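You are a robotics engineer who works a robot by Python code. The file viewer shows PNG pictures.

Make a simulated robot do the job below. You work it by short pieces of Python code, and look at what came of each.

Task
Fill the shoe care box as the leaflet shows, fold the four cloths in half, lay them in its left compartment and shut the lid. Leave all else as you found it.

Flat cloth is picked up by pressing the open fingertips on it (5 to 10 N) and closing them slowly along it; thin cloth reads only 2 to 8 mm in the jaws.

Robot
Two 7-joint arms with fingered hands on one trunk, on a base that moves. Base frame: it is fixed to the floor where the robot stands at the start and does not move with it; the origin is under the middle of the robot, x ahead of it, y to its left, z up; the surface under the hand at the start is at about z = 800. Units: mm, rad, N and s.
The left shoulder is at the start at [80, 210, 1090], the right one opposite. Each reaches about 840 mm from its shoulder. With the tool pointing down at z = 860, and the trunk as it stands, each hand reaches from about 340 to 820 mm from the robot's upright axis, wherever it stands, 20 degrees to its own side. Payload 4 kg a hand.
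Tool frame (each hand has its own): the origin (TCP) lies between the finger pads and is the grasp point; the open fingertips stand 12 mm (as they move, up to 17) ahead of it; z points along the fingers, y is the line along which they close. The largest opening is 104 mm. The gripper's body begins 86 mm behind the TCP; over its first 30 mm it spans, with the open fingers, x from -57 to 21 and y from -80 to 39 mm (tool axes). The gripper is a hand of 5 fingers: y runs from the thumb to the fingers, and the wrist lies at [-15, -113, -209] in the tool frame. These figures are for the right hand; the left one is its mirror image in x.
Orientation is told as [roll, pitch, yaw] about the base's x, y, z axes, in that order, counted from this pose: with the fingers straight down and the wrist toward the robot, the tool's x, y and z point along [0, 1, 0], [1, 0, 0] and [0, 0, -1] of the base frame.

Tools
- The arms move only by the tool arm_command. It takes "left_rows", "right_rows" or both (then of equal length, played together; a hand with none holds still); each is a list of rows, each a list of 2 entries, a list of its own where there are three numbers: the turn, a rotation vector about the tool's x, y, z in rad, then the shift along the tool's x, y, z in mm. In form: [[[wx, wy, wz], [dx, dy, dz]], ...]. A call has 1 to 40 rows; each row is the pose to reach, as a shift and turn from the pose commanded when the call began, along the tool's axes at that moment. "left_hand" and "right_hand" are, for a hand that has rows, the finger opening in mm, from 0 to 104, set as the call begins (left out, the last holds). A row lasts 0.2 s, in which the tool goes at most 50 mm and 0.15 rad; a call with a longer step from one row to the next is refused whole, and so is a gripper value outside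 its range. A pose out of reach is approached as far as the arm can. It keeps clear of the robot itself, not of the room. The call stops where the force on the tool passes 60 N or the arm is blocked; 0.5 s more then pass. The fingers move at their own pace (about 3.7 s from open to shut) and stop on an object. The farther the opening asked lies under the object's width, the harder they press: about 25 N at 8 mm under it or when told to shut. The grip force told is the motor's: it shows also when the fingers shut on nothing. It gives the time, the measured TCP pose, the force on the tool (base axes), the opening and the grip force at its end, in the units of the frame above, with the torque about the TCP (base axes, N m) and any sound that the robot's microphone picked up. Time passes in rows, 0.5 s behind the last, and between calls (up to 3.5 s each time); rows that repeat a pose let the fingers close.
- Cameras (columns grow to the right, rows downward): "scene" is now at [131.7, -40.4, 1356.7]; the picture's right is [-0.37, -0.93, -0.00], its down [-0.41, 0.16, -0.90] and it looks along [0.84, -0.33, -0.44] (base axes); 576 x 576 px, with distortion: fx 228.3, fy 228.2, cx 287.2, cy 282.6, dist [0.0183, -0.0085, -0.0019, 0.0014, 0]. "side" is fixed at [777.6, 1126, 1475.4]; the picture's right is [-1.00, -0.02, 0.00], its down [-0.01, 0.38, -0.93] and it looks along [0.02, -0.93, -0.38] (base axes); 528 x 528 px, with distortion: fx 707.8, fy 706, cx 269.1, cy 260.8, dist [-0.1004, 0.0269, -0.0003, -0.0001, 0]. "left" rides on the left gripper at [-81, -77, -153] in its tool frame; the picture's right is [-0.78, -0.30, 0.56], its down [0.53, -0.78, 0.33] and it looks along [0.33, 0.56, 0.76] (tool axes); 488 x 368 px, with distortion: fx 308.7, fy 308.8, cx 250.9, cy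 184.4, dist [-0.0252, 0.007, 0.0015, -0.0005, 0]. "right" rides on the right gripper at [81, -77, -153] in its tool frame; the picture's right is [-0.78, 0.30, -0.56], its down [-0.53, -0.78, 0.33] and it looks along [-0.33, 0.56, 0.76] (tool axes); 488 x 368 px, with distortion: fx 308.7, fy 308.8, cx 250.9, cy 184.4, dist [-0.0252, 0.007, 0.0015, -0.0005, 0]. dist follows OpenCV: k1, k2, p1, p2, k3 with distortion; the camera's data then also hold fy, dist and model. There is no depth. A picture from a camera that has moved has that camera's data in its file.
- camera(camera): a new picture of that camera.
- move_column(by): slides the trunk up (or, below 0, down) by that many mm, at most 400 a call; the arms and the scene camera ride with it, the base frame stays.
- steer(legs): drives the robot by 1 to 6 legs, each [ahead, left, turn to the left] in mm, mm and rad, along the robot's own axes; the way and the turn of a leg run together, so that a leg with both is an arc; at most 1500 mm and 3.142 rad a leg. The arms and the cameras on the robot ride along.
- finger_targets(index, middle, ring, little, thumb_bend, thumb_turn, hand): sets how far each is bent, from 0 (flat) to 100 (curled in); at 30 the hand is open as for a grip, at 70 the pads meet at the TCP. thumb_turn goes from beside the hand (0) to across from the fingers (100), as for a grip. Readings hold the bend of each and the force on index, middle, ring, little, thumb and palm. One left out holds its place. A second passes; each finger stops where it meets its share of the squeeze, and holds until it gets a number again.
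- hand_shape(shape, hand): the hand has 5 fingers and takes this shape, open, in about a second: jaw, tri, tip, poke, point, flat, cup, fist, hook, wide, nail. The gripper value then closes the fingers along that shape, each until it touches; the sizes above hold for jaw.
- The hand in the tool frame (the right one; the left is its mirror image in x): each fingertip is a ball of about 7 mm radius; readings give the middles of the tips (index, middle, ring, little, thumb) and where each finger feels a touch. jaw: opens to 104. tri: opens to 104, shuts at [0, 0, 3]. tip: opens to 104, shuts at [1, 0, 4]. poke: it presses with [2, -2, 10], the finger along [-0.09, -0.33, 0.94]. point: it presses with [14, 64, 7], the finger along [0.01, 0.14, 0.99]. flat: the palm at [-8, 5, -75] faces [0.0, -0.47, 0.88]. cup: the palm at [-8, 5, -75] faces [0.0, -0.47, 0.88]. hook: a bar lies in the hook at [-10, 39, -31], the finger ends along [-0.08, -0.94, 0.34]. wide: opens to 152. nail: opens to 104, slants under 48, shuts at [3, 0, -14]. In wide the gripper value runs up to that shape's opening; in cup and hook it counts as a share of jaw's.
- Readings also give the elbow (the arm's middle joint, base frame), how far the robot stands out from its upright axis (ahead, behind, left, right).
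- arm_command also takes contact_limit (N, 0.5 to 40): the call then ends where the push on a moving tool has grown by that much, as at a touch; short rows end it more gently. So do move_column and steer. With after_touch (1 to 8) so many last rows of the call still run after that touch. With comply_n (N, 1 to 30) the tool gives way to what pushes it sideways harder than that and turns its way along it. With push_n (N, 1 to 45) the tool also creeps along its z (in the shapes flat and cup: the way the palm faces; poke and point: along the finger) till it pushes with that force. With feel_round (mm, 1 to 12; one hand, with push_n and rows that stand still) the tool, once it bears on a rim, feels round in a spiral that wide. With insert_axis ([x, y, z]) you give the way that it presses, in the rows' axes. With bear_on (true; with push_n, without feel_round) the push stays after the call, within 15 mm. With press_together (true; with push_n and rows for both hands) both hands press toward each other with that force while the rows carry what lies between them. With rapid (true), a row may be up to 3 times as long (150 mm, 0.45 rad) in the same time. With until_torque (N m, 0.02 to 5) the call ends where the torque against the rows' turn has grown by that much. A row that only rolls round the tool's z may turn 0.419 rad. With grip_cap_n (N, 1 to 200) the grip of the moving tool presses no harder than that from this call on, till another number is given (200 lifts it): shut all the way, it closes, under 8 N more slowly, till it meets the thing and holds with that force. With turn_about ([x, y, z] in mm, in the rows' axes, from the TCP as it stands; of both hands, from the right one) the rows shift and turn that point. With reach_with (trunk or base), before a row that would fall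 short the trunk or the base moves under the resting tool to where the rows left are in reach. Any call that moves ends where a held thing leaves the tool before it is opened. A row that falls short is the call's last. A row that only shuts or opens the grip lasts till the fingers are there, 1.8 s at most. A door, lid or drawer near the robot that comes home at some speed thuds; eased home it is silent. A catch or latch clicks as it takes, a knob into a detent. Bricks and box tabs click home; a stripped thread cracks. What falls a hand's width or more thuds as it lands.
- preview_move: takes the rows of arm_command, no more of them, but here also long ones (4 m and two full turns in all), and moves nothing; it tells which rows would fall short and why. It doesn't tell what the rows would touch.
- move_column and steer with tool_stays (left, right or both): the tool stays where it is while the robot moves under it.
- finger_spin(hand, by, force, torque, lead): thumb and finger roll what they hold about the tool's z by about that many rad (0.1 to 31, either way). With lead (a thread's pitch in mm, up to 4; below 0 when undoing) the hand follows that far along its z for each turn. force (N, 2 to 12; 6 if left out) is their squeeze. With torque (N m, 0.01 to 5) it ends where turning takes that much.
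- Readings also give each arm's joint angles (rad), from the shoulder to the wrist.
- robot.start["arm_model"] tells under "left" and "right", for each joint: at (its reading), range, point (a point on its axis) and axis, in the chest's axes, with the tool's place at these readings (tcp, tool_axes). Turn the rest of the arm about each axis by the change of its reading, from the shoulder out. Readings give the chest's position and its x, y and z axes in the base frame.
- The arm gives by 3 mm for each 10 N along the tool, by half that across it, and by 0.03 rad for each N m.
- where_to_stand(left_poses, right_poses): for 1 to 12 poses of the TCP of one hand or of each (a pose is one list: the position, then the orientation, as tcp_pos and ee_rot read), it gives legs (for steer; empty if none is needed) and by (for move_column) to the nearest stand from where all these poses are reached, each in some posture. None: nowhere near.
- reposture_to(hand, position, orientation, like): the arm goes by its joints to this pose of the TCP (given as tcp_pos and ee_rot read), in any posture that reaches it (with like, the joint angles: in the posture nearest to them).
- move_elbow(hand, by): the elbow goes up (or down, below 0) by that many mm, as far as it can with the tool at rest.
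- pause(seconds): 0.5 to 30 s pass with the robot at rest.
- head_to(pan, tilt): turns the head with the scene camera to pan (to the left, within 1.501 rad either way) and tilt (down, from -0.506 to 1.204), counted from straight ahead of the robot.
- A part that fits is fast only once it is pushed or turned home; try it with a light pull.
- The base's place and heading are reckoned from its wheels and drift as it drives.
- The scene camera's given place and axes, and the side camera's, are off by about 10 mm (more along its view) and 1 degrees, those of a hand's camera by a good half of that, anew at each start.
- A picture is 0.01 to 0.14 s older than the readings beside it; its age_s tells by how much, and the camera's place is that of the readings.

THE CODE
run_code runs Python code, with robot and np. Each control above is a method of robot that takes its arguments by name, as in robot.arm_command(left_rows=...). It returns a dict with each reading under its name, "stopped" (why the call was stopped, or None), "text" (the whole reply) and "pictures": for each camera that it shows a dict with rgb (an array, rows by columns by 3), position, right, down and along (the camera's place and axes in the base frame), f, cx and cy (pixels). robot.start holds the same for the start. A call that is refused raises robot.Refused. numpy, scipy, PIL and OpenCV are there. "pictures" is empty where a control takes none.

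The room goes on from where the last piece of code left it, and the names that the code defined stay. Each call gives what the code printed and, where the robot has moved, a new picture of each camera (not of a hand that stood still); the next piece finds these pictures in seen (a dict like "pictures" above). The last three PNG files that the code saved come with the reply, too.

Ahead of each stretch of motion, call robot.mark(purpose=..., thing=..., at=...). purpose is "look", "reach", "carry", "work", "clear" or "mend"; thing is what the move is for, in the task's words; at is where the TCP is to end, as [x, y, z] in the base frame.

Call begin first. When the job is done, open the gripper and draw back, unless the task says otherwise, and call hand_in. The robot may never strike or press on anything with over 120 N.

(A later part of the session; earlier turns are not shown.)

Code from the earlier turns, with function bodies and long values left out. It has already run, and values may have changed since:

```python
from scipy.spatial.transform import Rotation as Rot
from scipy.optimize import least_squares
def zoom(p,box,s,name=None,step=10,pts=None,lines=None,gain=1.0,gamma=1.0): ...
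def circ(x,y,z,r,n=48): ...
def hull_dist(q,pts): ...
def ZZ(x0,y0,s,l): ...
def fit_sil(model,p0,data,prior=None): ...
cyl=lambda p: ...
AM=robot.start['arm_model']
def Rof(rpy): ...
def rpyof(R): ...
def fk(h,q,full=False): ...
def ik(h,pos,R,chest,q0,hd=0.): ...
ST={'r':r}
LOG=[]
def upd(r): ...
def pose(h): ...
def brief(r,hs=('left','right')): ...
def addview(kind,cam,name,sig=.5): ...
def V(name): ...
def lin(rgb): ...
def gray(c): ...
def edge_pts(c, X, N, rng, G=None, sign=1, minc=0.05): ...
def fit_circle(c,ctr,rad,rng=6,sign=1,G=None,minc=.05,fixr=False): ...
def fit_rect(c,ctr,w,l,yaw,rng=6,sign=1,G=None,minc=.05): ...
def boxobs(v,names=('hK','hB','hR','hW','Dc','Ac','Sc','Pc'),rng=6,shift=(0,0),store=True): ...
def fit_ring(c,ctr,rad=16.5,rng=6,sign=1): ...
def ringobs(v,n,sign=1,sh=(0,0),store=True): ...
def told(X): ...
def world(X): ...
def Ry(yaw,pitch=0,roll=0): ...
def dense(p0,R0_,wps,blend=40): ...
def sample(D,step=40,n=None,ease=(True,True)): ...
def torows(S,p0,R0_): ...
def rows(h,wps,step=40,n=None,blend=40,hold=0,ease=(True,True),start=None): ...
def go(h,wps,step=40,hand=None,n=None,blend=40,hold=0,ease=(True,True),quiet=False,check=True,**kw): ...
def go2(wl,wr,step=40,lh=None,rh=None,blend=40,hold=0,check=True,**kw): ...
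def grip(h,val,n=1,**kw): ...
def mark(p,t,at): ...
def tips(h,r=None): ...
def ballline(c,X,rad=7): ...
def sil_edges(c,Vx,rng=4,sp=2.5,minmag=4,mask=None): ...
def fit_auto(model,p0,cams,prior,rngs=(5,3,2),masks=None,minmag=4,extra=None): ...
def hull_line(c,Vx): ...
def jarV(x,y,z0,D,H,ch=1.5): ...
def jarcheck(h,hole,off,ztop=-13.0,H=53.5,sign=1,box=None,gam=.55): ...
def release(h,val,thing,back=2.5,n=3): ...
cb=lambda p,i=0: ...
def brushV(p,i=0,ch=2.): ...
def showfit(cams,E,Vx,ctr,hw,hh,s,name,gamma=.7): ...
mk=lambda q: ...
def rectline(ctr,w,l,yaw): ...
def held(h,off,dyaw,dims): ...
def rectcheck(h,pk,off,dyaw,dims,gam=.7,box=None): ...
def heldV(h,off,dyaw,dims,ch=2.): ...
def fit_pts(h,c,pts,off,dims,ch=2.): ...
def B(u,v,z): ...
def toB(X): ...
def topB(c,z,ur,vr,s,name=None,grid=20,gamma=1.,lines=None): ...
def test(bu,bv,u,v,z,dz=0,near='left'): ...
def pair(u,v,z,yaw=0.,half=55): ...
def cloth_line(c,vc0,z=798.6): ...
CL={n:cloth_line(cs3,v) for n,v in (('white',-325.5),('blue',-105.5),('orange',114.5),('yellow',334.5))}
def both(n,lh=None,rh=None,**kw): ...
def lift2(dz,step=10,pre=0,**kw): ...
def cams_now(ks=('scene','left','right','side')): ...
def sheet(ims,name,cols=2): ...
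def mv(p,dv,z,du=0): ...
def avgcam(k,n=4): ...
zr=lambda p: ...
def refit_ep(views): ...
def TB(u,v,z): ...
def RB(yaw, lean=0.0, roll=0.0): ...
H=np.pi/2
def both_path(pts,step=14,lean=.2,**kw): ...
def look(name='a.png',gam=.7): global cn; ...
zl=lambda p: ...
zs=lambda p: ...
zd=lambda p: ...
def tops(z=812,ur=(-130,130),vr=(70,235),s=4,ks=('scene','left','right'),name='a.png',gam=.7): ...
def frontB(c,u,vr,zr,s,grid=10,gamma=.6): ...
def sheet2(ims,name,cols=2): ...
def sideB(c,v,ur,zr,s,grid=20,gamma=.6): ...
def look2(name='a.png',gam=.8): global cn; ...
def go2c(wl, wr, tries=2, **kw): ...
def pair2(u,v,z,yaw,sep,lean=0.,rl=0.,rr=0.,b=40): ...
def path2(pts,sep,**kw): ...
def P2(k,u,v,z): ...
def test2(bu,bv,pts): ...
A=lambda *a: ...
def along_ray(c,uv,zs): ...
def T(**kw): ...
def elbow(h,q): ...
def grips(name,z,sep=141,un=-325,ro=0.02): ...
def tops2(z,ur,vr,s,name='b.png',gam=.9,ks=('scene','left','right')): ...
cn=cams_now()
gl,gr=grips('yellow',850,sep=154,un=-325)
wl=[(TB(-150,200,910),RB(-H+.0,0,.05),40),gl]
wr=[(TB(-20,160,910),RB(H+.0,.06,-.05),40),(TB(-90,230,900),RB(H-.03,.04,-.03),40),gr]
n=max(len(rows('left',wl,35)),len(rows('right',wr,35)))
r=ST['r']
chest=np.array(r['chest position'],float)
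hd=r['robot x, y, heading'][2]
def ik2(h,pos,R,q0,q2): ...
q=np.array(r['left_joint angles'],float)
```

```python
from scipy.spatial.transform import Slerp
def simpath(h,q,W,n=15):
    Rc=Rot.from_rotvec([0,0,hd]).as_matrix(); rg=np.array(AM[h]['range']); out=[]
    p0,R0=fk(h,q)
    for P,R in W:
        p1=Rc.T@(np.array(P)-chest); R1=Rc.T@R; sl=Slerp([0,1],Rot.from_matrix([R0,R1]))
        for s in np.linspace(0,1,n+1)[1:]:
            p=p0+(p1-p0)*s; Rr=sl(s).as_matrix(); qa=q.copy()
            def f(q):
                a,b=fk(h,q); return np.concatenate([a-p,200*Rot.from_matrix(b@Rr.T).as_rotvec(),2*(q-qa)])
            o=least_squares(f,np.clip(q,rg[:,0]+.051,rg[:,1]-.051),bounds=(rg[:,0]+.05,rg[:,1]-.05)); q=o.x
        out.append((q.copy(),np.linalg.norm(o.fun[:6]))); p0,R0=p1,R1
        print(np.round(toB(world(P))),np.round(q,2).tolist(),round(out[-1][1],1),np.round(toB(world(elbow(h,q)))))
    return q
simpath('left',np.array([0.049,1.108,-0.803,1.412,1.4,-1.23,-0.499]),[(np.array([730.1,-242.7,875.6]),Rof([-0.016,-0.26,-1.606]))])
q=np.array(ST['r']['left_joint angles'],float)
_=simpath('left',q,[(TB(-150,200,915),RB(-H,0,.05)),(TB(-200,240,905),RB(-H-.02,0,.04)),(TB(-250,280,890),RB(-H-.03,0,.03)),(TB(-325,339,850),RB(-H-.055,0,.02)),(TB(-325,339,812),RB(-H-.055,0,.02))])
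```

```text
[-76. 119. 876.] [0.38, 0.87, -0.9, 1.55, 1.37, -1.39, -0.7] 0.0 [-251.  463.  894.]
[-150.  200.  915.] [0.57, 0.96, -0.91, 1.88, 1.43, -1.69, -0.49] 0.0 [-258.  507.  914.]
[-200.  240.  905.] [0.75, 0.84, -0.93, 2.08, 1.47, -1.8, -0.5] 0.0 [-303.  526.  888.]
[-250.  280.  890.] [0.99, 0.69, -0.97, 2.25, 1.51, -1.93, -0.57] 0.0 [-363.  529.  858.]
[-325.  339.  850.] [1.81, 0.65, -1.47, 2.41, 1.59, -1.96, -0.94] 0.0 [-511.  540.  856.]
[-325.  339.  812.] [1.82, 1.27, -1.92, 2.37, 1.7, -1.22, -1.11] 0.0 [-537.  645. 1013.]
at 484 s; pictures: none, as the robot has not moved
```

```python
p,R=pose('left')
for q2 in (-1.3,-1.45):
    qq,e=ik2('left',p,R,q,q2); print('start',np.round(qq,2),e,np.round(toB(world(elbow('left',qq)))))
    qe=simpath('left',qq,[(TB(-150,200,915),RB(-H,0,.05)),(TB(-250,280,890),RB(-H-.03,0,.03)),(TB(-325,339,850),RB(-H-.055,0,.02)),(TB(-325,339,812),RB(-H-.055,0,.02)),(TB(-325,339,945),RB(-H-.055,0,.02)),(TB(-250,160,975),RB(-H,0,.15)),(TB(-75,0,966),RB(-H+.04,0,.4)),(TB(-75,120,876),RB(-H+.04,0,.25)),(TB(-75,155,850),RB(-H+.04,0,.12))])
```

```text
start [ 0.6  1.3 -1.3  1.6  1.7 -1.2 -0.6] 1.197502615467255e-13 [-230.  550. 1006.]
[-150.  200.  915.] [0.76, 1.3, -1.28, 1.88, 1.72, -1.31, -0.49] 0.0 [-254.  578. 1011.]
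[-250.  280.  890.] [1.24, 1.17, -1.38, 2.25, 1.76, -1.41, -0.61] 0.0 [-377.  634.  977.]
[-325.  339.  850.] [1.82, 1.07, -1.64, 2.41, 1.75, -1.53, -0.98] 0.0 [-532.  622.  955.]
[-325.  339.  812.] [1.82, 1.27, -1.92, 2.37, 1.7, -1.22, -1.11] 0.0 [-537.  645. 1013.]
[-325.  339.  945.] [1.7, 1.52, -1.22, 2.4, 2.31, -1.41, -0.86] 0.0 [-506.  664. 1074.]
[-250.  160.  975.] [0.86, 1.81, -1.37, 2.2, 2.08, -0.81, -0.27] 0.0 [-274.  601. 1166.]
[-75.   0. 966.] [0.28, 1.54, -1.47, 1.42, 2.05, -0.72, -0.6] 0.0 [-169.  467. 1086.]
[-75. 120. 876.] [0.58, 1.43, -1.59, 1.55, 2.02, -0.82, -0.78] 0.0 [-212.  544. 1055.]
[-75. 155. 850.] [0.61, 1.47, -1.66, 1.56, 1.97, -0.87, -0.76] 0.0 [-216.  552. 1068.]
start [ 0.7  1.4 -1.4  1.6  1.8 -1.1 -0.6] 1.6916340628809234e-13 [-228.  564. 1053.]
[-150.  200.  915.] [0.8, 1.47, -1.42, 1.88, 1.86, -1.13, -0.53] 0.0 [-255.  594. 1065.]
[-250.  280.  890.] [1.27, 1.39, -1.49, 2.25, 1.88, -1.2, -0.66] 0.0 [-379.  655. 1041.]
[-325.  339.  850.] [1.79, 1.31, -1.72, 2.41, 1.85, -1.3, -1.03] 0.0 [-530.  650. 1023.]
[-325.  339.  812.] [1.82, 1.27, -1.92, 2.37, 1.7, -1.22, -1.11] 0.0 [-537.  645. 1013.]
[-325.  339.  945.] [1.7, 1.52, -1.22, 2.4, 2.31, -1.41, -0.86] 0.0 [-506.  664. 1074.]
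[-250.  160.  975.] [0.86, 1.81, -1.37, 2.2, 2.08, -0.81, -0.27] 0.0 [-274.  601. 1166.]
[-75.   0. 966.] [0.28, 1.54, -1.47, 1.42, 2.05, -0.72, -0.6] 0.0 [-169.  467. 1086.]
[-75. 120. 876.] [0.58, 1.43, -1.59, 1.55, 2.02, -0.82, -0.78] 0.0 [-212.  544. 1055.]
[-75. 155. 850.] [0.61, 1.47, -1.66, 1.56, 1.97, -0.87, -0.76] 0.0 [-216.  552. 1068.]
at 484 s; pictures: none, as the robot has not moved
```

```python
YW=-0.053
NL=(-324,338.8); FR=(-169,330.7)
mark('reach','yellow cloth',TB(NL[0],NL[1],838))
r=upd(robot.move_elbow(hand='left',by=120)); brief(r,('left',))
wl=[(TB(-160,205,912),RB(-H,0,.05),50),(TB(NL[0]+10,NL[1]-8,868),RB(-H+YW,0,.02),20),(TB(NL[0],NL[1],836),RB(-H+YW,0,.02))]
wr=[(TB(-30,165,908),RB(H,.06,-.05),40),(TB(-95,235,895),RB(H-.03,.04,-.03),40),(TB(FR[0]+6,FR[1]-8,866),RB(H+YW,.02,-.025),20),(TB(FR[0],FR[1],836),RB(H+YW,.02,-.025))]
r=go2(wl,wr,step=32,lh=48,rh=48)
look2('a.png'); tops2(799.5,(-375,-120),(215,455),2.6)
```

```text
t 485.5 stopped None base [276.9, -165.4, -0.099] chest [277.6, -164.6, 1095.5]
  left [718.9, -185.3, 895.4] [0.0, -0.077, -1.618] F [-1.8, -0.5, 0.9] T [0.12, -0.29, -0.07] open 15.6 grip 0.0 jaw ff [0.0, 0.0, 0.0, 0.1, 0.1, 0.0]
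    tips [[-5.2, 13.9, 4.5], [11.0, 14.0, 4.8], [26.6, 14.8, 0.5], [43.2, 16.5, -12.2], [0.5, -14.6, 3.1]] q [0.653, 1.395, -1.401, 1.66, 1.794, -1.136, -0.602] elb [612.0, 211.0, 1039.0]
rows 13
t 489.0 stopped None base [276.9, -165.4, -0.097] chest [276.3, -163.3, 1095.6]
  left [500.6, -2.1, 835.8] [0.0, -0.021, -1.711] F [-1.3, -0.2, 1.5] T [0.07, -0.42, 0.01] open 47.2 grip 0.0 jaw ff [0.0, 0.0, 0.0, 0.2, 0.0, 0.0]
    tips [[-6.2, 30.9, 3.3], [10.8, 31.0, 3.6], [27.5, 30.6, -0.2], [43.3, 32.8, -13.0], [0.5, -32.3, 2.6]] q [1.806, 1.215, -1.758, 2.396, 1.763, -1.358, -1.044] elb [313.0, 314.0, 995.0]
  right [655.4, -23.9, 836.0] [-0.021, -0.024, 1.435] F [0.3, -0.4, 3.3] T [-0.13, 0.04, 0.13] open 48.2 grip 0.1 jaw ff [0.1, 0.0, 0.0, 0.0, 0.0, 0.1]
    tips [[5.9, 30.8, 3.7], [-10.7, 31.0, 3.3], [-28.2, 32.4, -0.3], [-42.1, 34.1, -11.5], [-0.5, -31.8, 2.0]] q [0.044, 1.241, -1.424, 1.571, 1.25, -1.038, -0.058] elb [612.0, -438.0, 996.0]
  > left joints allow a turn about the tool's z of: [3.491, -0.349]
  > right joints allow a turn about the tool's z of: [1.92, -2.618]
at 489 s; pictures: scene, right, left, side, a.png, b.png
```

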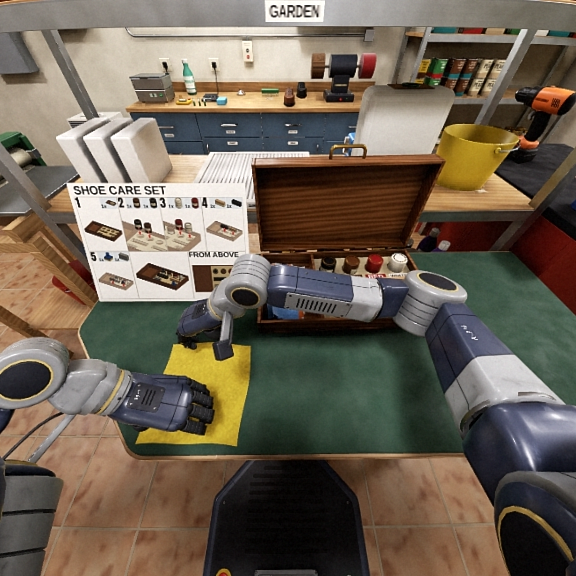

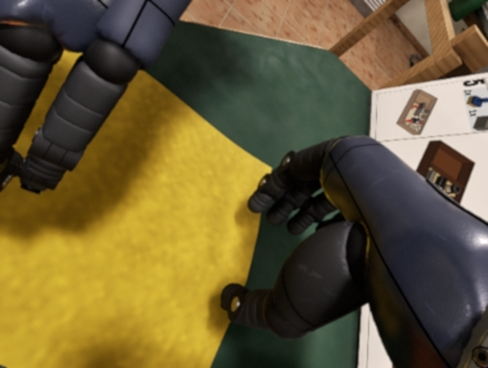

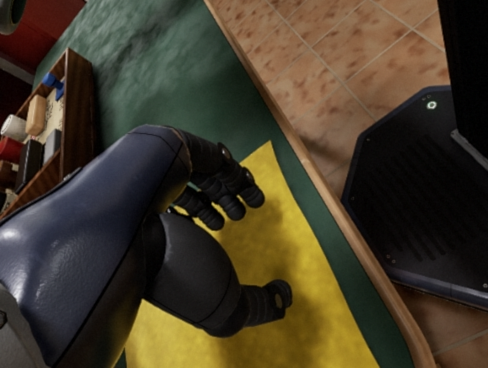

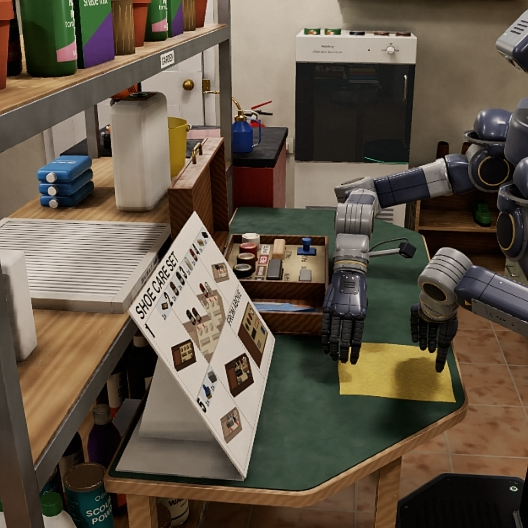

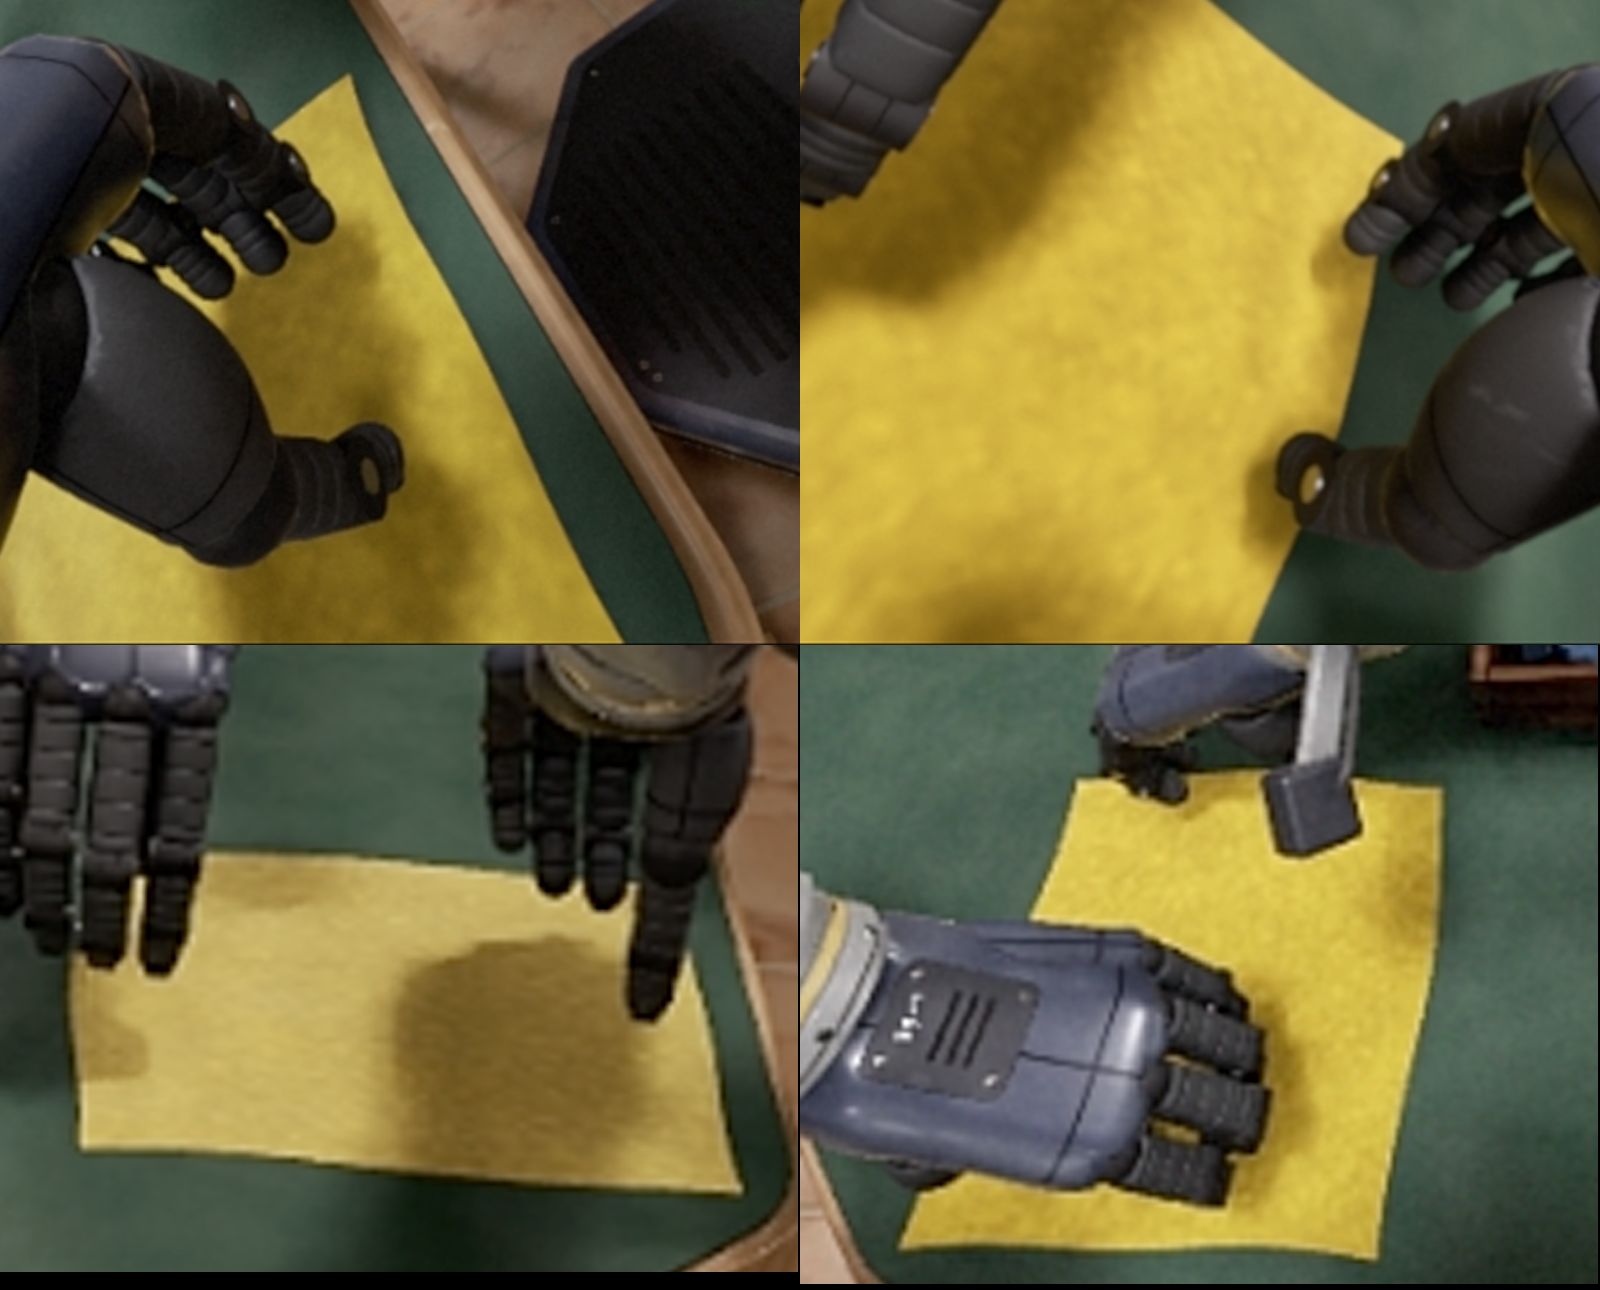

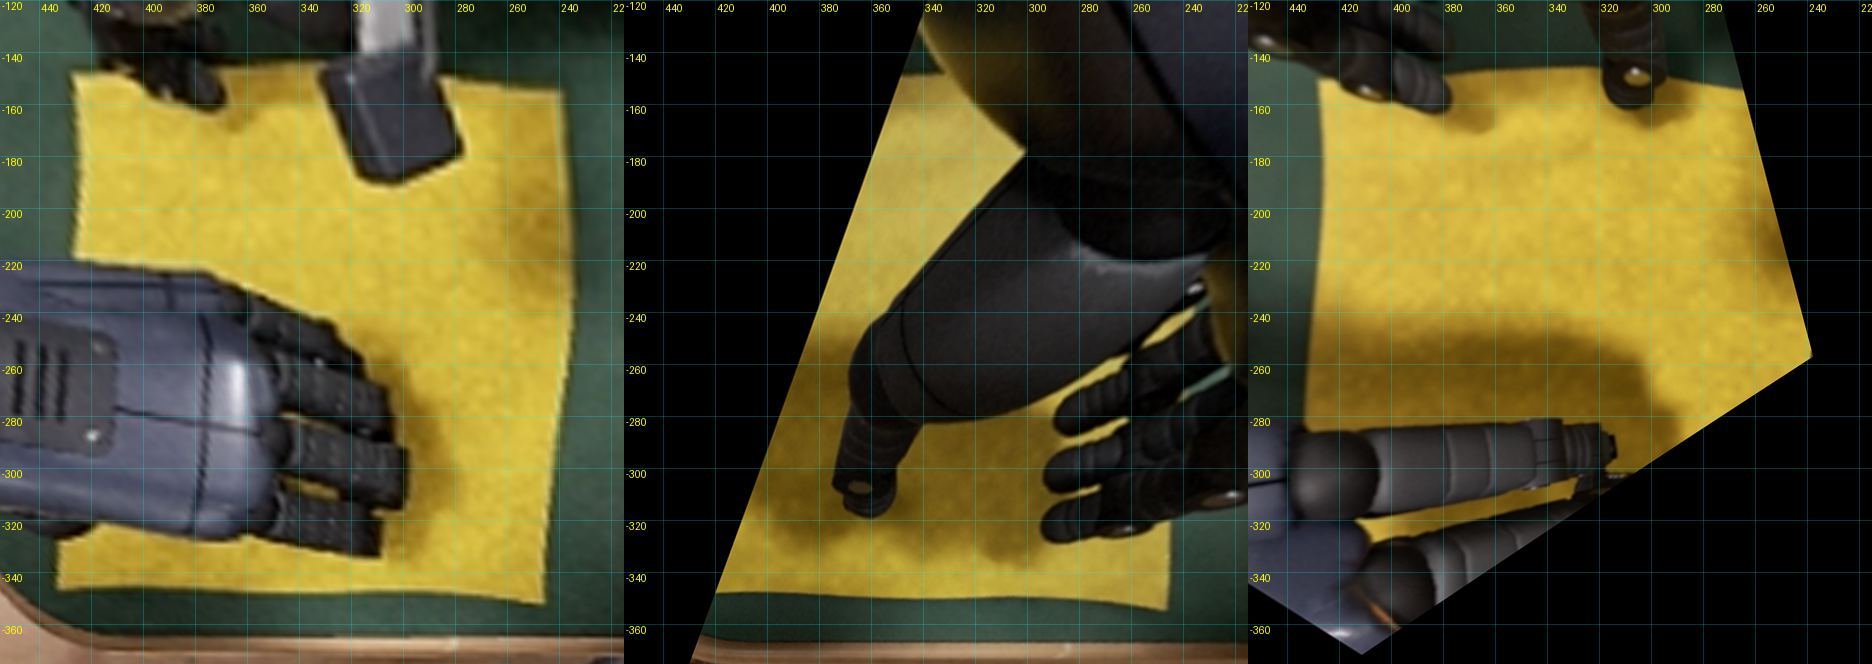

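```python
NL=(-326,339.3); FR=(-171.5,332.5)
mark('reach','yellow cloth',TB(NL[0],NL[1],813))
r=go2([(TB(NL[0],NL[1],814),RB(-H+YW,0,.02))],[(TB(FR[0],FR[1],814),RB(H+YW,.02,-.025))],step=9)
mark('work','yellow cloth',TB(NL[0],NL[1],812))
r=both(4,push_n=9)
look2('a.png')
```

```text
rows 5
t 490.5 stopped None base [276.9, -165.4, -0.099] chest [276.3, -163.3, 1095.9]
  left [499.7, -2.4, 814.4] [0.0, -0.021, -1.702] F [-0.5, -0.1, 0.2] T [0.1, -0.21, -0.04] open 47.2 grip 0.1 jaw ff [0.0, 0.1, 0.1, 0.0, 0.0, 0.0]
    tips [[-6.2, 30.9, 3.3], [10.8, 31.0, 3.6], [27.5, 30.6, -0.2], [43.3, 32.8, -13.0], [0.5, -32.3, 2.6]] q [1.819, 1.248, -1.892, 2.375, 1.703, -1.251, -1.098] elb [310.0, 317.0, 1007.0]
  right [652.6, -22.8, 814.0] [-0.021, -0.024, 1.435] F [0.3, -1.1, 2.5] T [-0.03, 0.09, 0.18] open 48.2 grip 0.1 jaw ff [0.1, 0.0, 0.0, 0.0, 0.0, 0.0]
    tips [[5.9, 30.8, 3.7], [-10.7, 31.0, 3.3], [-28.2, 32.4, -0.3], [-42.1, 34.1, -11.5], [-0.5, -31.8, 2.0]] q [0.045, 1.194, -1.457, 1.56, 1.208, -1.002, -0.065] elb [608.0, -439.0, 984.0]
  > left joints allow a turn about the tool's z of: [3.491, -0.349]
  > right joints allow a turn about the tool's z of: [1.92, -2.618]
t 491.7 stopped None base [276.8, -165.4, -0.097] chest [275.2, -163.8, 1096.1]
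  left [498.9, -3.1, 812.3] [0.0, -0.016, -1.702] F [-0.8, 0.6, 10.9] T [0.44, -0.34, -0.07] open 48.0 grip 0.1 jaw ff [0.1, 0.1, 0.0, 0.1, 3.4, 0.0]
    tips [[-6.2, 30.9, 3.3], [10.8, 31.0, 3.6], [27.5, 30.6, -0.2], [43.3, 32.8, -13.0], [0.8, -31.4, 2.6]] q [1.817, 1.244, -1.902, 2.375, 1.686, -1.246, -1.093] elb [311.0, 317.0, 1006.0]
  right [652.6, -22.4, 812.1] [-0.023, -0.021, 1.435] F [0.3, -1.5, 9.6] T [-0.24, 0.17, 0.14] open 48.4 grip 0.1 jaw ff [0.0, 0.0, 0.0, 0.1, 0.3, 0.0]
    tips [[5.9, 30.8, 3.7], [-10.7, 31.0, 3.3], [-28.2, 32.4, -0.3], [-42.1, 34.1, -11.5], [-0.5, -31.8, 2.0]] q [0.04, 1.192, -1.457, 1.552, 1.206, -1.0, -0.066] elb [607.0, -437.0, 983.0]
  > left_touch: [-, -, -, -, [-2.5, -36.2, 11.8]]
  > left joints allow a turn about the tool's z of: [3.665, -0.349]
  > right joints allow a turn about the tool's z of: [1.92, -2.618]
at 492 s; pictures: scene, right, left, side, a.png
```

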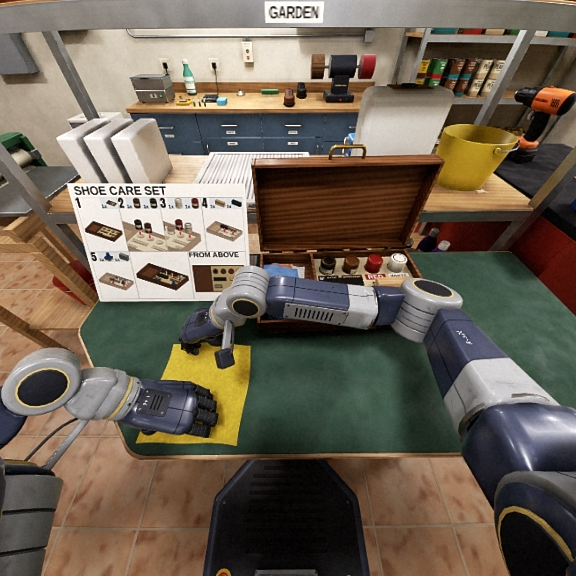

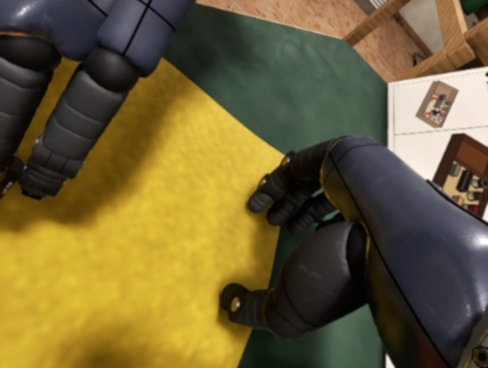

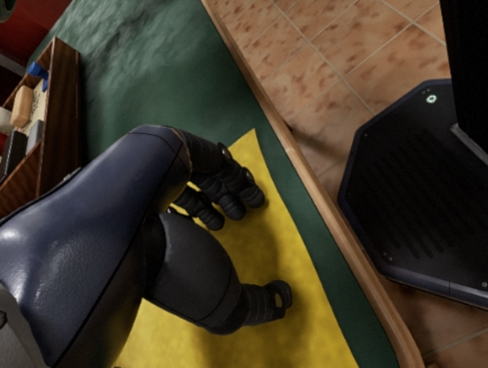

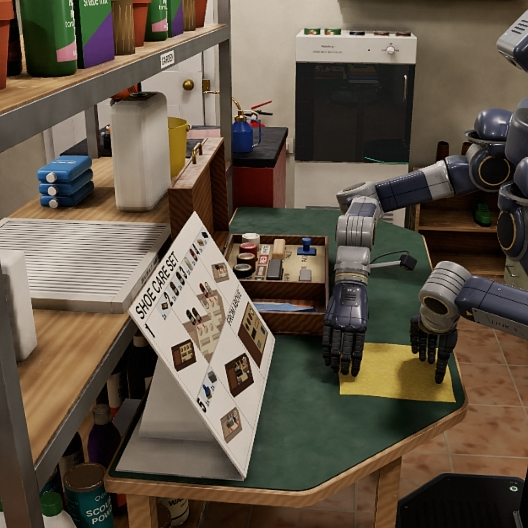

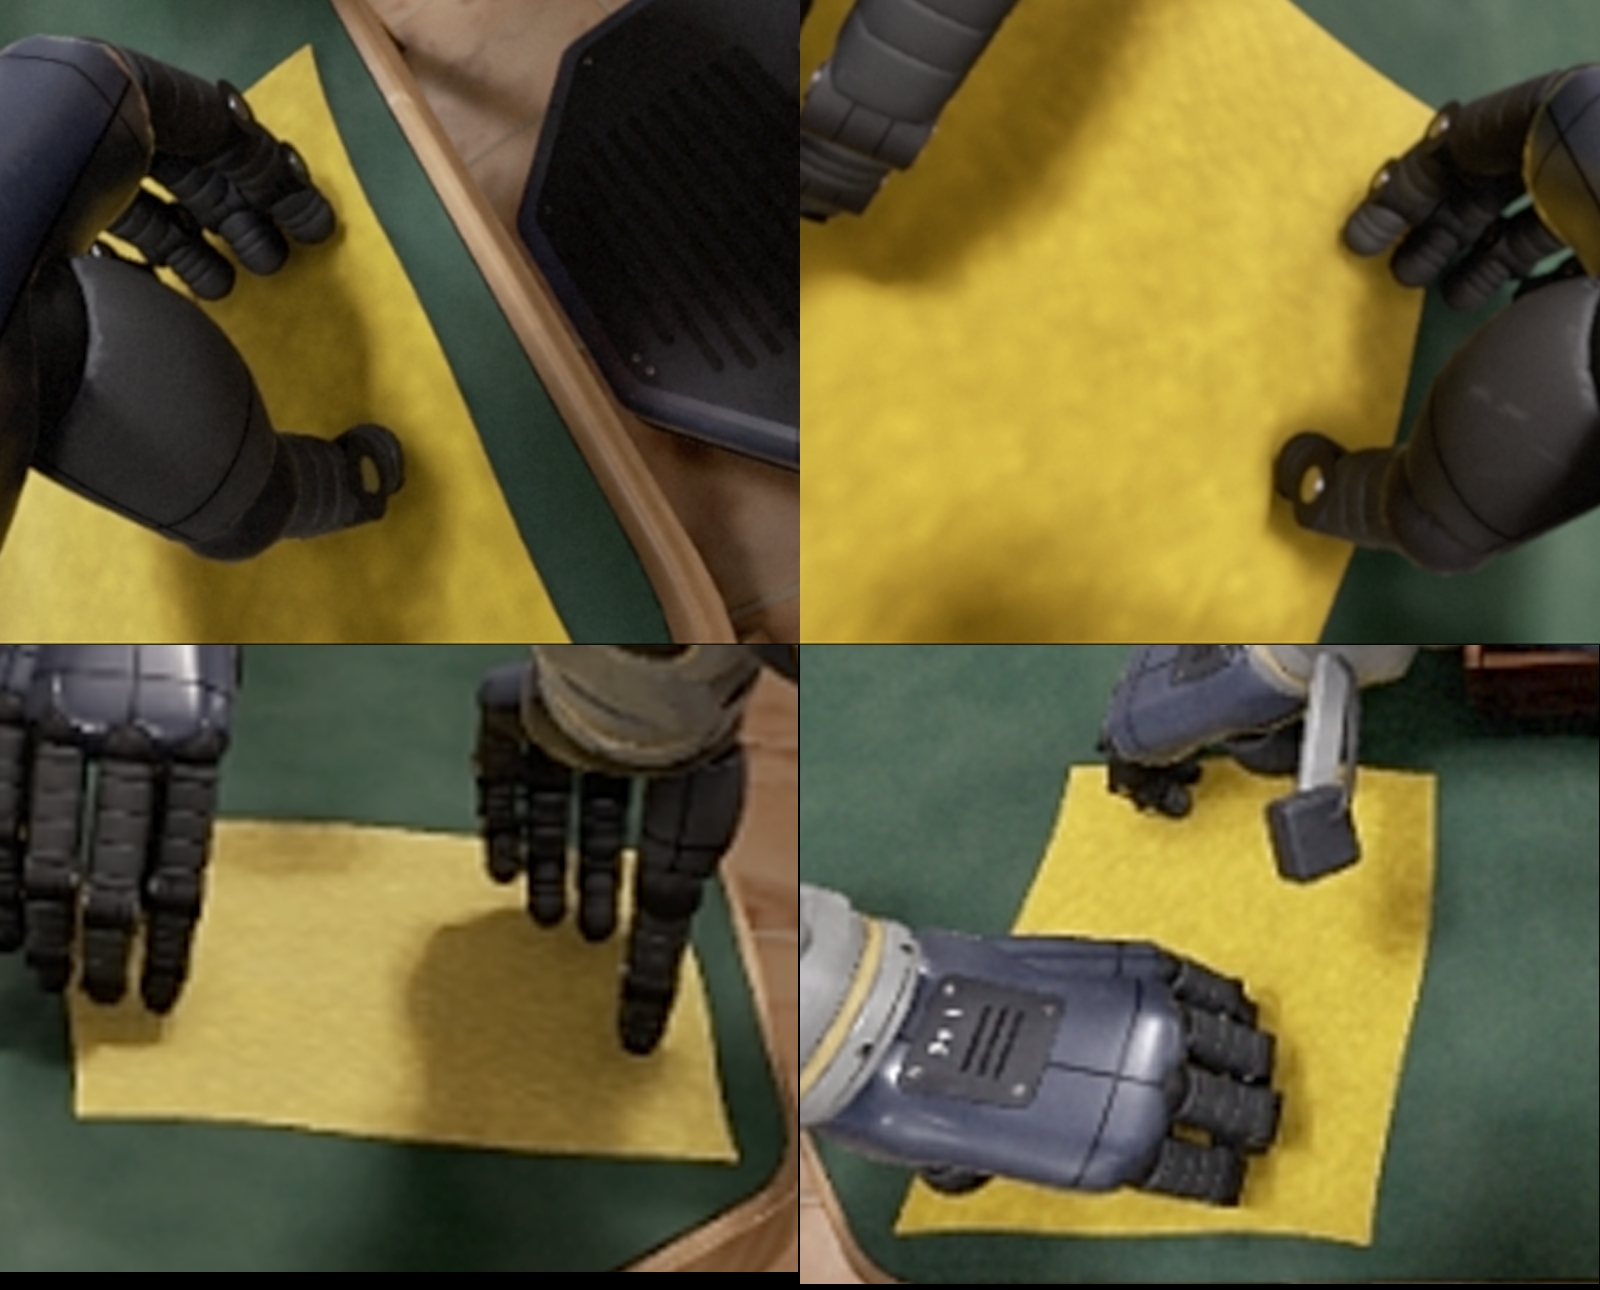

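```python
def rl(e,h):
    R=Rof(e[h+'_ee_rot']); tp=np.array(e[h+'_fingertips']); z=np.array(e[h+'_tcp_pos'])[2]+(R@tp.T)[2]
    return f"{h[0]} z{e[h+'_tcp_pos'][2]:.1f} rot{e[h+'_ee_rot'][:2]} F{e[h+'_wrist_force']} Tx{e[h+'_ft_torque'][0]:.2f} op{e[h+'_opening']} tipz{np.round(z[[0,1,2,4]],1).tolist()} y{tp[0,1]},{tp[4,1]} ff{[e[h+'_finger forces'][i] for i in (0,1,4)]}"
for e in LOG:
    if 'left_tcp_pos' in e and e['clock']>330 and (e['left_tcp_pos'][2]<816 or e['right_tcp_pos'][2]<816):
        print(e['clock'],' | '.join(rl(e,h) for h in ('left','right') if e[h+'_tcp_pos'][2]<816))
```

```text
348.1 l z813.1 rot[0.003, -0.017] F[-2.0, -0.6, 1.2] Tx0.18 op48.2 tipz[810.4, 809.4, 813.5, 810.6] y32.3,-32.4 ff[0.0, 0.0, 0.1] | r z813.8 rot[0.0, -0.016] F[0.2, -1.9, 3.7] Tx0.08 op48.8 tipz[810.5, 810.4, 814.3, 810.5] y31.2,-33.1 ff[0.0, 0.1, 0.0]
349.1 l z811.9 rot[0.005, -0.014] F[-0.8, -0.4, 9.6] Tx0.47 op49.0 tipz[809.1, 808.1, 812.3, 809.5] y32.3,-32.4 ff[0.0, 0.0, 2.9] | r z812.2 rot[-0.002, -0.012] F[-0.4, -1.8, 10.1] Tx-0.18 op49.2 tipz[808.8, 808.7, 812.6, 809.0] y31.2,-33.1 ff[0.1, 0.0, 0.0]
350.9 l z810.9 rot[0.003, -0.019] F[-0.2, -0.8, 2.3] Tx-0.06 op10.2 tipz[807.9, 809.0, 810.2, 811.9] y8.7,-4.5 ff[0.0, 0.0, 0.1] | r z811.2 rot[0.0, -0.016] F[-0.3, 0.4, 1.0] Tx-0.16 op8.4 tipz[809.3, 809.1, 810.4, 812.2] y6.2,-2.7 ff[0.0, 0.0, 0.1]
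353.7 l z811.8 rot[0.005, -0.023] F[-0.3, -2.8, 3.4] Tx-0.15 op2.6 tipz[807.5, 809.3, 812.0, 808.1] y5.8,-9.1 ff[0.1, 0.1, 0.1]
354.5 l z811.8 rot[0.005, -0.023] F[-0.2, -3.0, 3.3] Tx-0.14 op2.6 tipz[807.5, 809.3, 812.0, 808.1] y5.8,-9.1 ff[0.1, 0.0, 0.0] | r z813.8 rot[-0.005, -0.026] F[-2.0, -0.7, 2.7] Tx0.01 op50.4 tipz[810.1, 810.6, 815.1, 810.4] y32.5,-32.8 ff[0.0, 0.0, 0.0]
355.3 l z811.8 rot[0.005, -0.023] F[0.1, -2.9, 3.4] Tx-0.15 op2.4 tipz[807.5, 809.3, 812.0, 808.1] y5.8,-9.1 ff[0.0, 0.1, 0.0] | r z812.9 rot[-0.005, -0.023] F[-2.1, -0.9, 8.6] Tx-0.18 op50.6 tipz[809.1, 809.6, 814.1, 809.6] y32.5,-32.8 ff[0.1, 0.0, 0.1]
358.2 l z812.0 rot[0.005, -0.024] F[0.1, -3.7, 4.1] Tx-0.16 op1.6 tipz[807.0, 808.4, 812.2, 808.3] y6.8,-9.1 ff[0.1, 0.1, 0.0] | r z812.7 rot[-0.005, -0.03] F[-1.7, 4.0, 9.9] Tx-0.12 op14.4 tipz[807.8, 809.5, 813.5, 809.4] y17.0,-15.7 ff[0.0, 0.0, 0.5]
360.1 l z811.9 rot[0.005, -0.024] F[0.2, -3.2, 3.9] Tx-0.15 op1.6 tipz[807.6, 808.3, 812.1, 808.7] y6.1,-11.1 ff[0.0, 0.0, 0.0]
361.5 l z811.8 rot[0.009, -0.021] F[2.5, -1.9, 2.1] Tx-0.07 op0.0 tipz[807.6, 807.5, 812.2, 809.7] y6.1,-6.9 ff[0.1, 0.0, 0.0] | r z813.3 rot[0.004, 0.016] F[-1.3, 0.5, 1.5] Tx-0.08 op47.8 tipz[808.8, 809.1, 812.7, 811.8] y30.9,-32.1 ff[0.1, 0.1, 0.0]
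363.7 l z811.7 rot[0.009, -0.021] F[3.0, -1.1, 2.7] Tx-0.07 op0.0 tipz[807.5, 807.5, 812.1, 809.6] y6.1,-7.2 ff[0.0, 0.1, 0.0] | r z812.5 rot[0.002, 0.01] F[0.4, -4.6, 7.8] Tx0.14 op47.2 tipz[808.2, 807.8, 812.1, 810.8] y30.9,-32.1 ff[0.3, 0.0, 0.1]
367.0 r z813.7 rot[-0.033, -0.023] F[0.3, 0.3, 1.5] Tx-0.14 op47.6 tipz[810.2, 811.1, 815.4, 810.9] y30.9,-32.1 ff[0.1, 0.1, 0.0]
367.8 r z812.6 rot[-0.037, -0.021] F[1.3, 0.8, 6.5] Tx-0.38 op47.6 tipz[809.1, 809.9, 814.3, 809.9] y30.9,-32.1 ff[0.0, 0.0, 0.0]
370.5 r z811.3 rot[-0.037, -0.028] F[-0.1, -0.6, 9.0] Tx0.09 op7.6 tipz[808.5, 808.5, 812.4, 809.0] y7.6,-6.9 ff[1.1, 0.0, 1.0]
371.8 r z811.9 rot[-0.031, -0.026] F[-3.9, -1.5, 6.1] Tx0.04 op1.8 tipz[807.5, 809.6, 812.5, 809.9] y6.5,-5.7 ff[3.6, 0.1, 0.1]
395.3 l z813.1 rot[0.0, -0.021] F[-1.1, -1.0, 0.1] Tx0.04 op47.8 tipz[810.5, 809.8, 813.8, 809.2] y31.0,-32.6 ff[0.1, 0.0, 0.1]
396.3 l z811.6 rot[0.0, -0.017] F[-1.3, -0.2, 10.8] Tx0.41 op48.4 tipz[808.8, 808.2, 812.1, 807.8] y31.0,-32.6 ff[0.0, 0.1, 2.9]
398.6 l z811.0 rot[0.0, -0.033] F[0.4, -2.3, 10.4] Tx-0.19 op7.6 tipz[808.3, 807.4, 810.4, 807.7] y6.2,-9.7 ff[0.1, 0.1, 0.8]
400.1 l z810.6 rot[0.0, -0.023] F[-1.1, -1.4, 4.4] Tx-0.08 op28.8 tipz[808.6, 807.7, 810.8, 809.8] y21.7,-10.6 ff[0.1, 0.0, 0.1]
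403.6 l z812.7 rot[0.002, 0.005] F[-1.3, -0.9, 0.0] Tx0.13 op35.8 tipz[808.8, 809.4, 813.1, 810.2] y25.1,-27.5 ff[0.0, 0.0, 0.0]
404.7 l z811.7 rot[0.002, -0.002] F[0.1, -0.7, 8.0] Tx0.10 op37.6 tipz[807.9, 808.6, 812.3, 809.0] y25.1,-27.5 ff[0.0, 0.0, 2.0]
406.2 l z810.3 rot[0.002, -0.004] F[-1.7, -3.4, 6.6] Tx0.17 op10.6 tipz[808.9, 807.7, 809.9, 811.4] y10.4,-3.6 ff[0.1, 0.0, 0.0]
410.0 l z814.2 rot[0.002, -0.01] F[-0.3, -2.0, 1.6] Tx0.46 op45.8 tipz[809.9, 810.4, 815.0, 811.5] y30.5,-31.3 ff[0.0, 0.1, 0.0]
410.9 l z811.7 rot[0.002, -0.012] F[-1.5, -0.4, 5.2] Tx0.39 op46.0 tipz[807.5, 808.0, 812.5, 808.9] y30.5,-31.3 ff[0.0, 0.0, 0.4]
414.2 l z810.4 rot[0.002, -0.012] F[-1.2, -0.1, 3.3] Tx-0.10 op94.0 tipz[807.8, 806.9, 810.7, 808.4] y56.9,-57.1 ff[0.0, 0.0, 0.0]
416.5 l z814.6 rot[-0.002, -0.073] F[-0.8, -6.0, 5.7] Tx0.53 op92.0 tipz[815.5, 814.2, 818.3, 807.6] y56.9,-47.8 ff[0.0, 0.1, 0.0]
423.9 l z812.8 rot[0.049, -0.01] F[-1.2, -1.1, 0.6] Tx0.17 op39.8 tipz[809.2, 809.8, 814.5, 809.6] y27.9,-28.1 ff[0.0, 0.1, 0.0]
424.8 l z811.9 rot[0.047, -0.014] F[-1.4, 0.5, 7.4] Tx0.05 op40.2 tipz[808.2, 809.0, 813.7, 808.6] y27.0,-28.7 ff[0.0, 0.0, 3.6]
426.9 l z810.8 rot[0.047, -0.016] F[-0.7, -1.7, 6.2] Tx0.03 op15.6 tipz[807.6, 807.7, 811.2, 809.3] y11.1,-11.7 ff[0.1, 0.0, 1.8]
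429.8 l z810.9 rot[0.047, -0.009] F[-1.7, -2.0, 4.9] Tx0.15 op91.0 tipz[806.9, 807.4, 811.2, 807.5] y53.3,-53.3 ff[0.1, 0.0, 0.1]
433.5 l z812.9 rot[0.051, 0.016] F[-0.5, 0.0, 1.8] Tx0.12 op29.6 tipz[808.1, 809.0, 813.5, 811.2] y20.7,-21.1 ff[0.1, 0.0, 0.0]
434.3 l z812.2 rot[0.051, 0.01] F[-1.1, -1.0, 5.7] Tx0.09 op29.8 tipz[807.5, 808.4, 813.0, 810.4] y20.7,-21.1 ff[0.1, 0.0, 0.1]
436.3 l z811.9 rot[0.049, 0.014] F[-0.7, 2.7, 4.9] Tx-0.10 op12.6 tipz[807.6, 807.8, 811.9, 808.7] y12.1,-14.2 ff[0.0, 0.0, 0.1]
439.4 l z813.8 rot[0.035, -0.01] F[-0.7, -0.4, 0.9] Tx0.02 op23.2 tipz[810.1, 810.6, 814.7, 810.9] y20.4,-20.7 ff[0.0, 0.1, 0.0]
440.3 l z812.3 rot[0.033, -0.011] F[-1.2, 0.8, 4.1] Tx-0.10 op24.4 tipz[808.0, 809.1, 813.1, 809.4] y19.8,-20.7 ff[0.0, 0.0, 0.0]
442.0 l z811.2 rot[0.035, -0.014] F[-0.7, -3.7, 3.9] Tx0.03 op33.2 tipz[808.6, 808.6, 812.1, 809.7] y24.5,-18.0 ff[0.0, 0.0, 0.0]
444.8 l z812.0 rot[0.035, -0.01] F[-0.2, -0.9, 4.4] Tx-0.02 op6.8 tipz[807.6, 808.7, 813.4, 811.2] y10.9,-3.3 ff[0.0, 0.0, 0.1]
448.4 r z814.7 rot[-0.03, -0.028] F[-0.7, -1.3, 3.1] Tx0.00 op46.8 tipz[811.3, 811.2, 815.8, 810.8] y30.7,-33.1 ff[0.1, 0.0, 0.0]
449.3 r z813.1 rot[-0.03, -0.024] F[-0.6, -1.6, 6.2] Tx-0.07 op47.2 tipz[809.6, 809.5, 814.1, 809.3] y30.7,-33.1 ff[0.1, 0.0, 0.1]
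452.8 r z812.0 rot[-0.03, -0.023] F[1.4, -0.9, 6.8] Tx-0.01 op6.6 tipz[808.2, 808.8, 812.3, 810.1] y9.1,-9.4 ff[0.6, 0.1, 0.1]
454.5 r z812.2 rot[-0.028, -0.023] F[-2.4, -1.9, 4.8] Tx0.14 op0.0 tipz[808.0, 809.5, 812.0, 812.1] y7.6,-4.4 ff[1.1, 0.0, 0.1]
490.5 l z814.4 rot[0.0, -0.021] F[-0.5, -0.1, 0.2] Tx0.10 op47.2 tipz[811.7, 811.5, 815.2, 811.1] y30.9,-32.3 ff[0.0, 0.1, 0.0] | r z814.0 rot[-0.021, -0.024] F[0.3, -1.1, 2.5] Tx-0.03 op48.2 tipz[810.9, 811.7, 815.7, 811.2] y30.8,-31.8 ff[0.1, 0.0, 0.0]
491.7 l z812.3 rot[0.0, -0.016] F[-0.8, 0.6, 10.9] Tx0.44 op48.0 tipz[809.5, 809.2, 813.0, 809.2] y30.9,-31.4 ff[0.1, 0.1, 3.4] | r z812.1 rot[-0.023, -0.021] F[0.3, -1.5, 9.6] Tx-0.24 op48.4 tipz[808.9, 809.7, 813.7, 809.4] y30.8,-31.8 ff[0.0, 0.0, 0.3]
at 492 s; pictures: none, as the robot has not moved
```

```python
r=both(7,lh=14,rh=14,push_n=8)
look2('a.png'); tops2(799.5,(-375,-120),(215,455),2.6)
```

```text
t 494.6 stopped stopped in row 6 (right hand): the held thing left the tool; the commanded pose is now the measured one base [276.9, -165.3, -0.097] chest [275.9, -163.2, 1095.7]
  left [499.3, -4.1, 811.7] [-0.004, -0.031, -1.702] F [-2.4, -0.8, 3.4] T [-0.08, -0.19, -0.02] open 8.2 grip 0.9 jaw ff [0.0, 0.1, 0.0, 0.0, 0.6, 0.0]
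    tips [[-6.3, 8.5, 2.6], [11.2, 8.7, 4.8], [28.2, 4.5, 0.1], [42.6, 6.7, -11.5], [-0.4, -11.2, 2.3]] q [1.82, 1.237, -1.906, 2.368, 1.696, -1.248, -1.105] elb [309.0, 317.0, 1004.0]
  right [652.5, -21.6, 812.1] [-0.019, -0.026, 1.435] F [-0.1, 1.2, 2.8] T [-0.02, -0.02, 0.08] open 15.6 grip 0.1 jaw ff [0.1, 0.1, 0.1, 0.0, 0.1, 0.0]
    tips [[4.8, 13.5, 4.4], [-10.7, 13.7, 4.6], [-28.2, 14.2, 1.4], [-41.7, 17.4, -12.0], [0.7, -14.8, 3.2]] q [0.044, 1.187, -1.454, 1.555, 1.204, -1.0, -0.068] elb [607.0, -438.0, 981.0]
  > left_touch: [-, -, -, -, [-4.3, -14.0, 11.4]]
  > left joints allow a turn about the tool's z of: [3.665, -0.349]
  > right joints allow a turn about the tool's z of: [1.92, -2.618]
  > stopped in row 6 (right hand): the held thing left the tool; the commanded pose is now the measured one
at 495 s; pictures: scene, right, left, side, a.png, b.png
```

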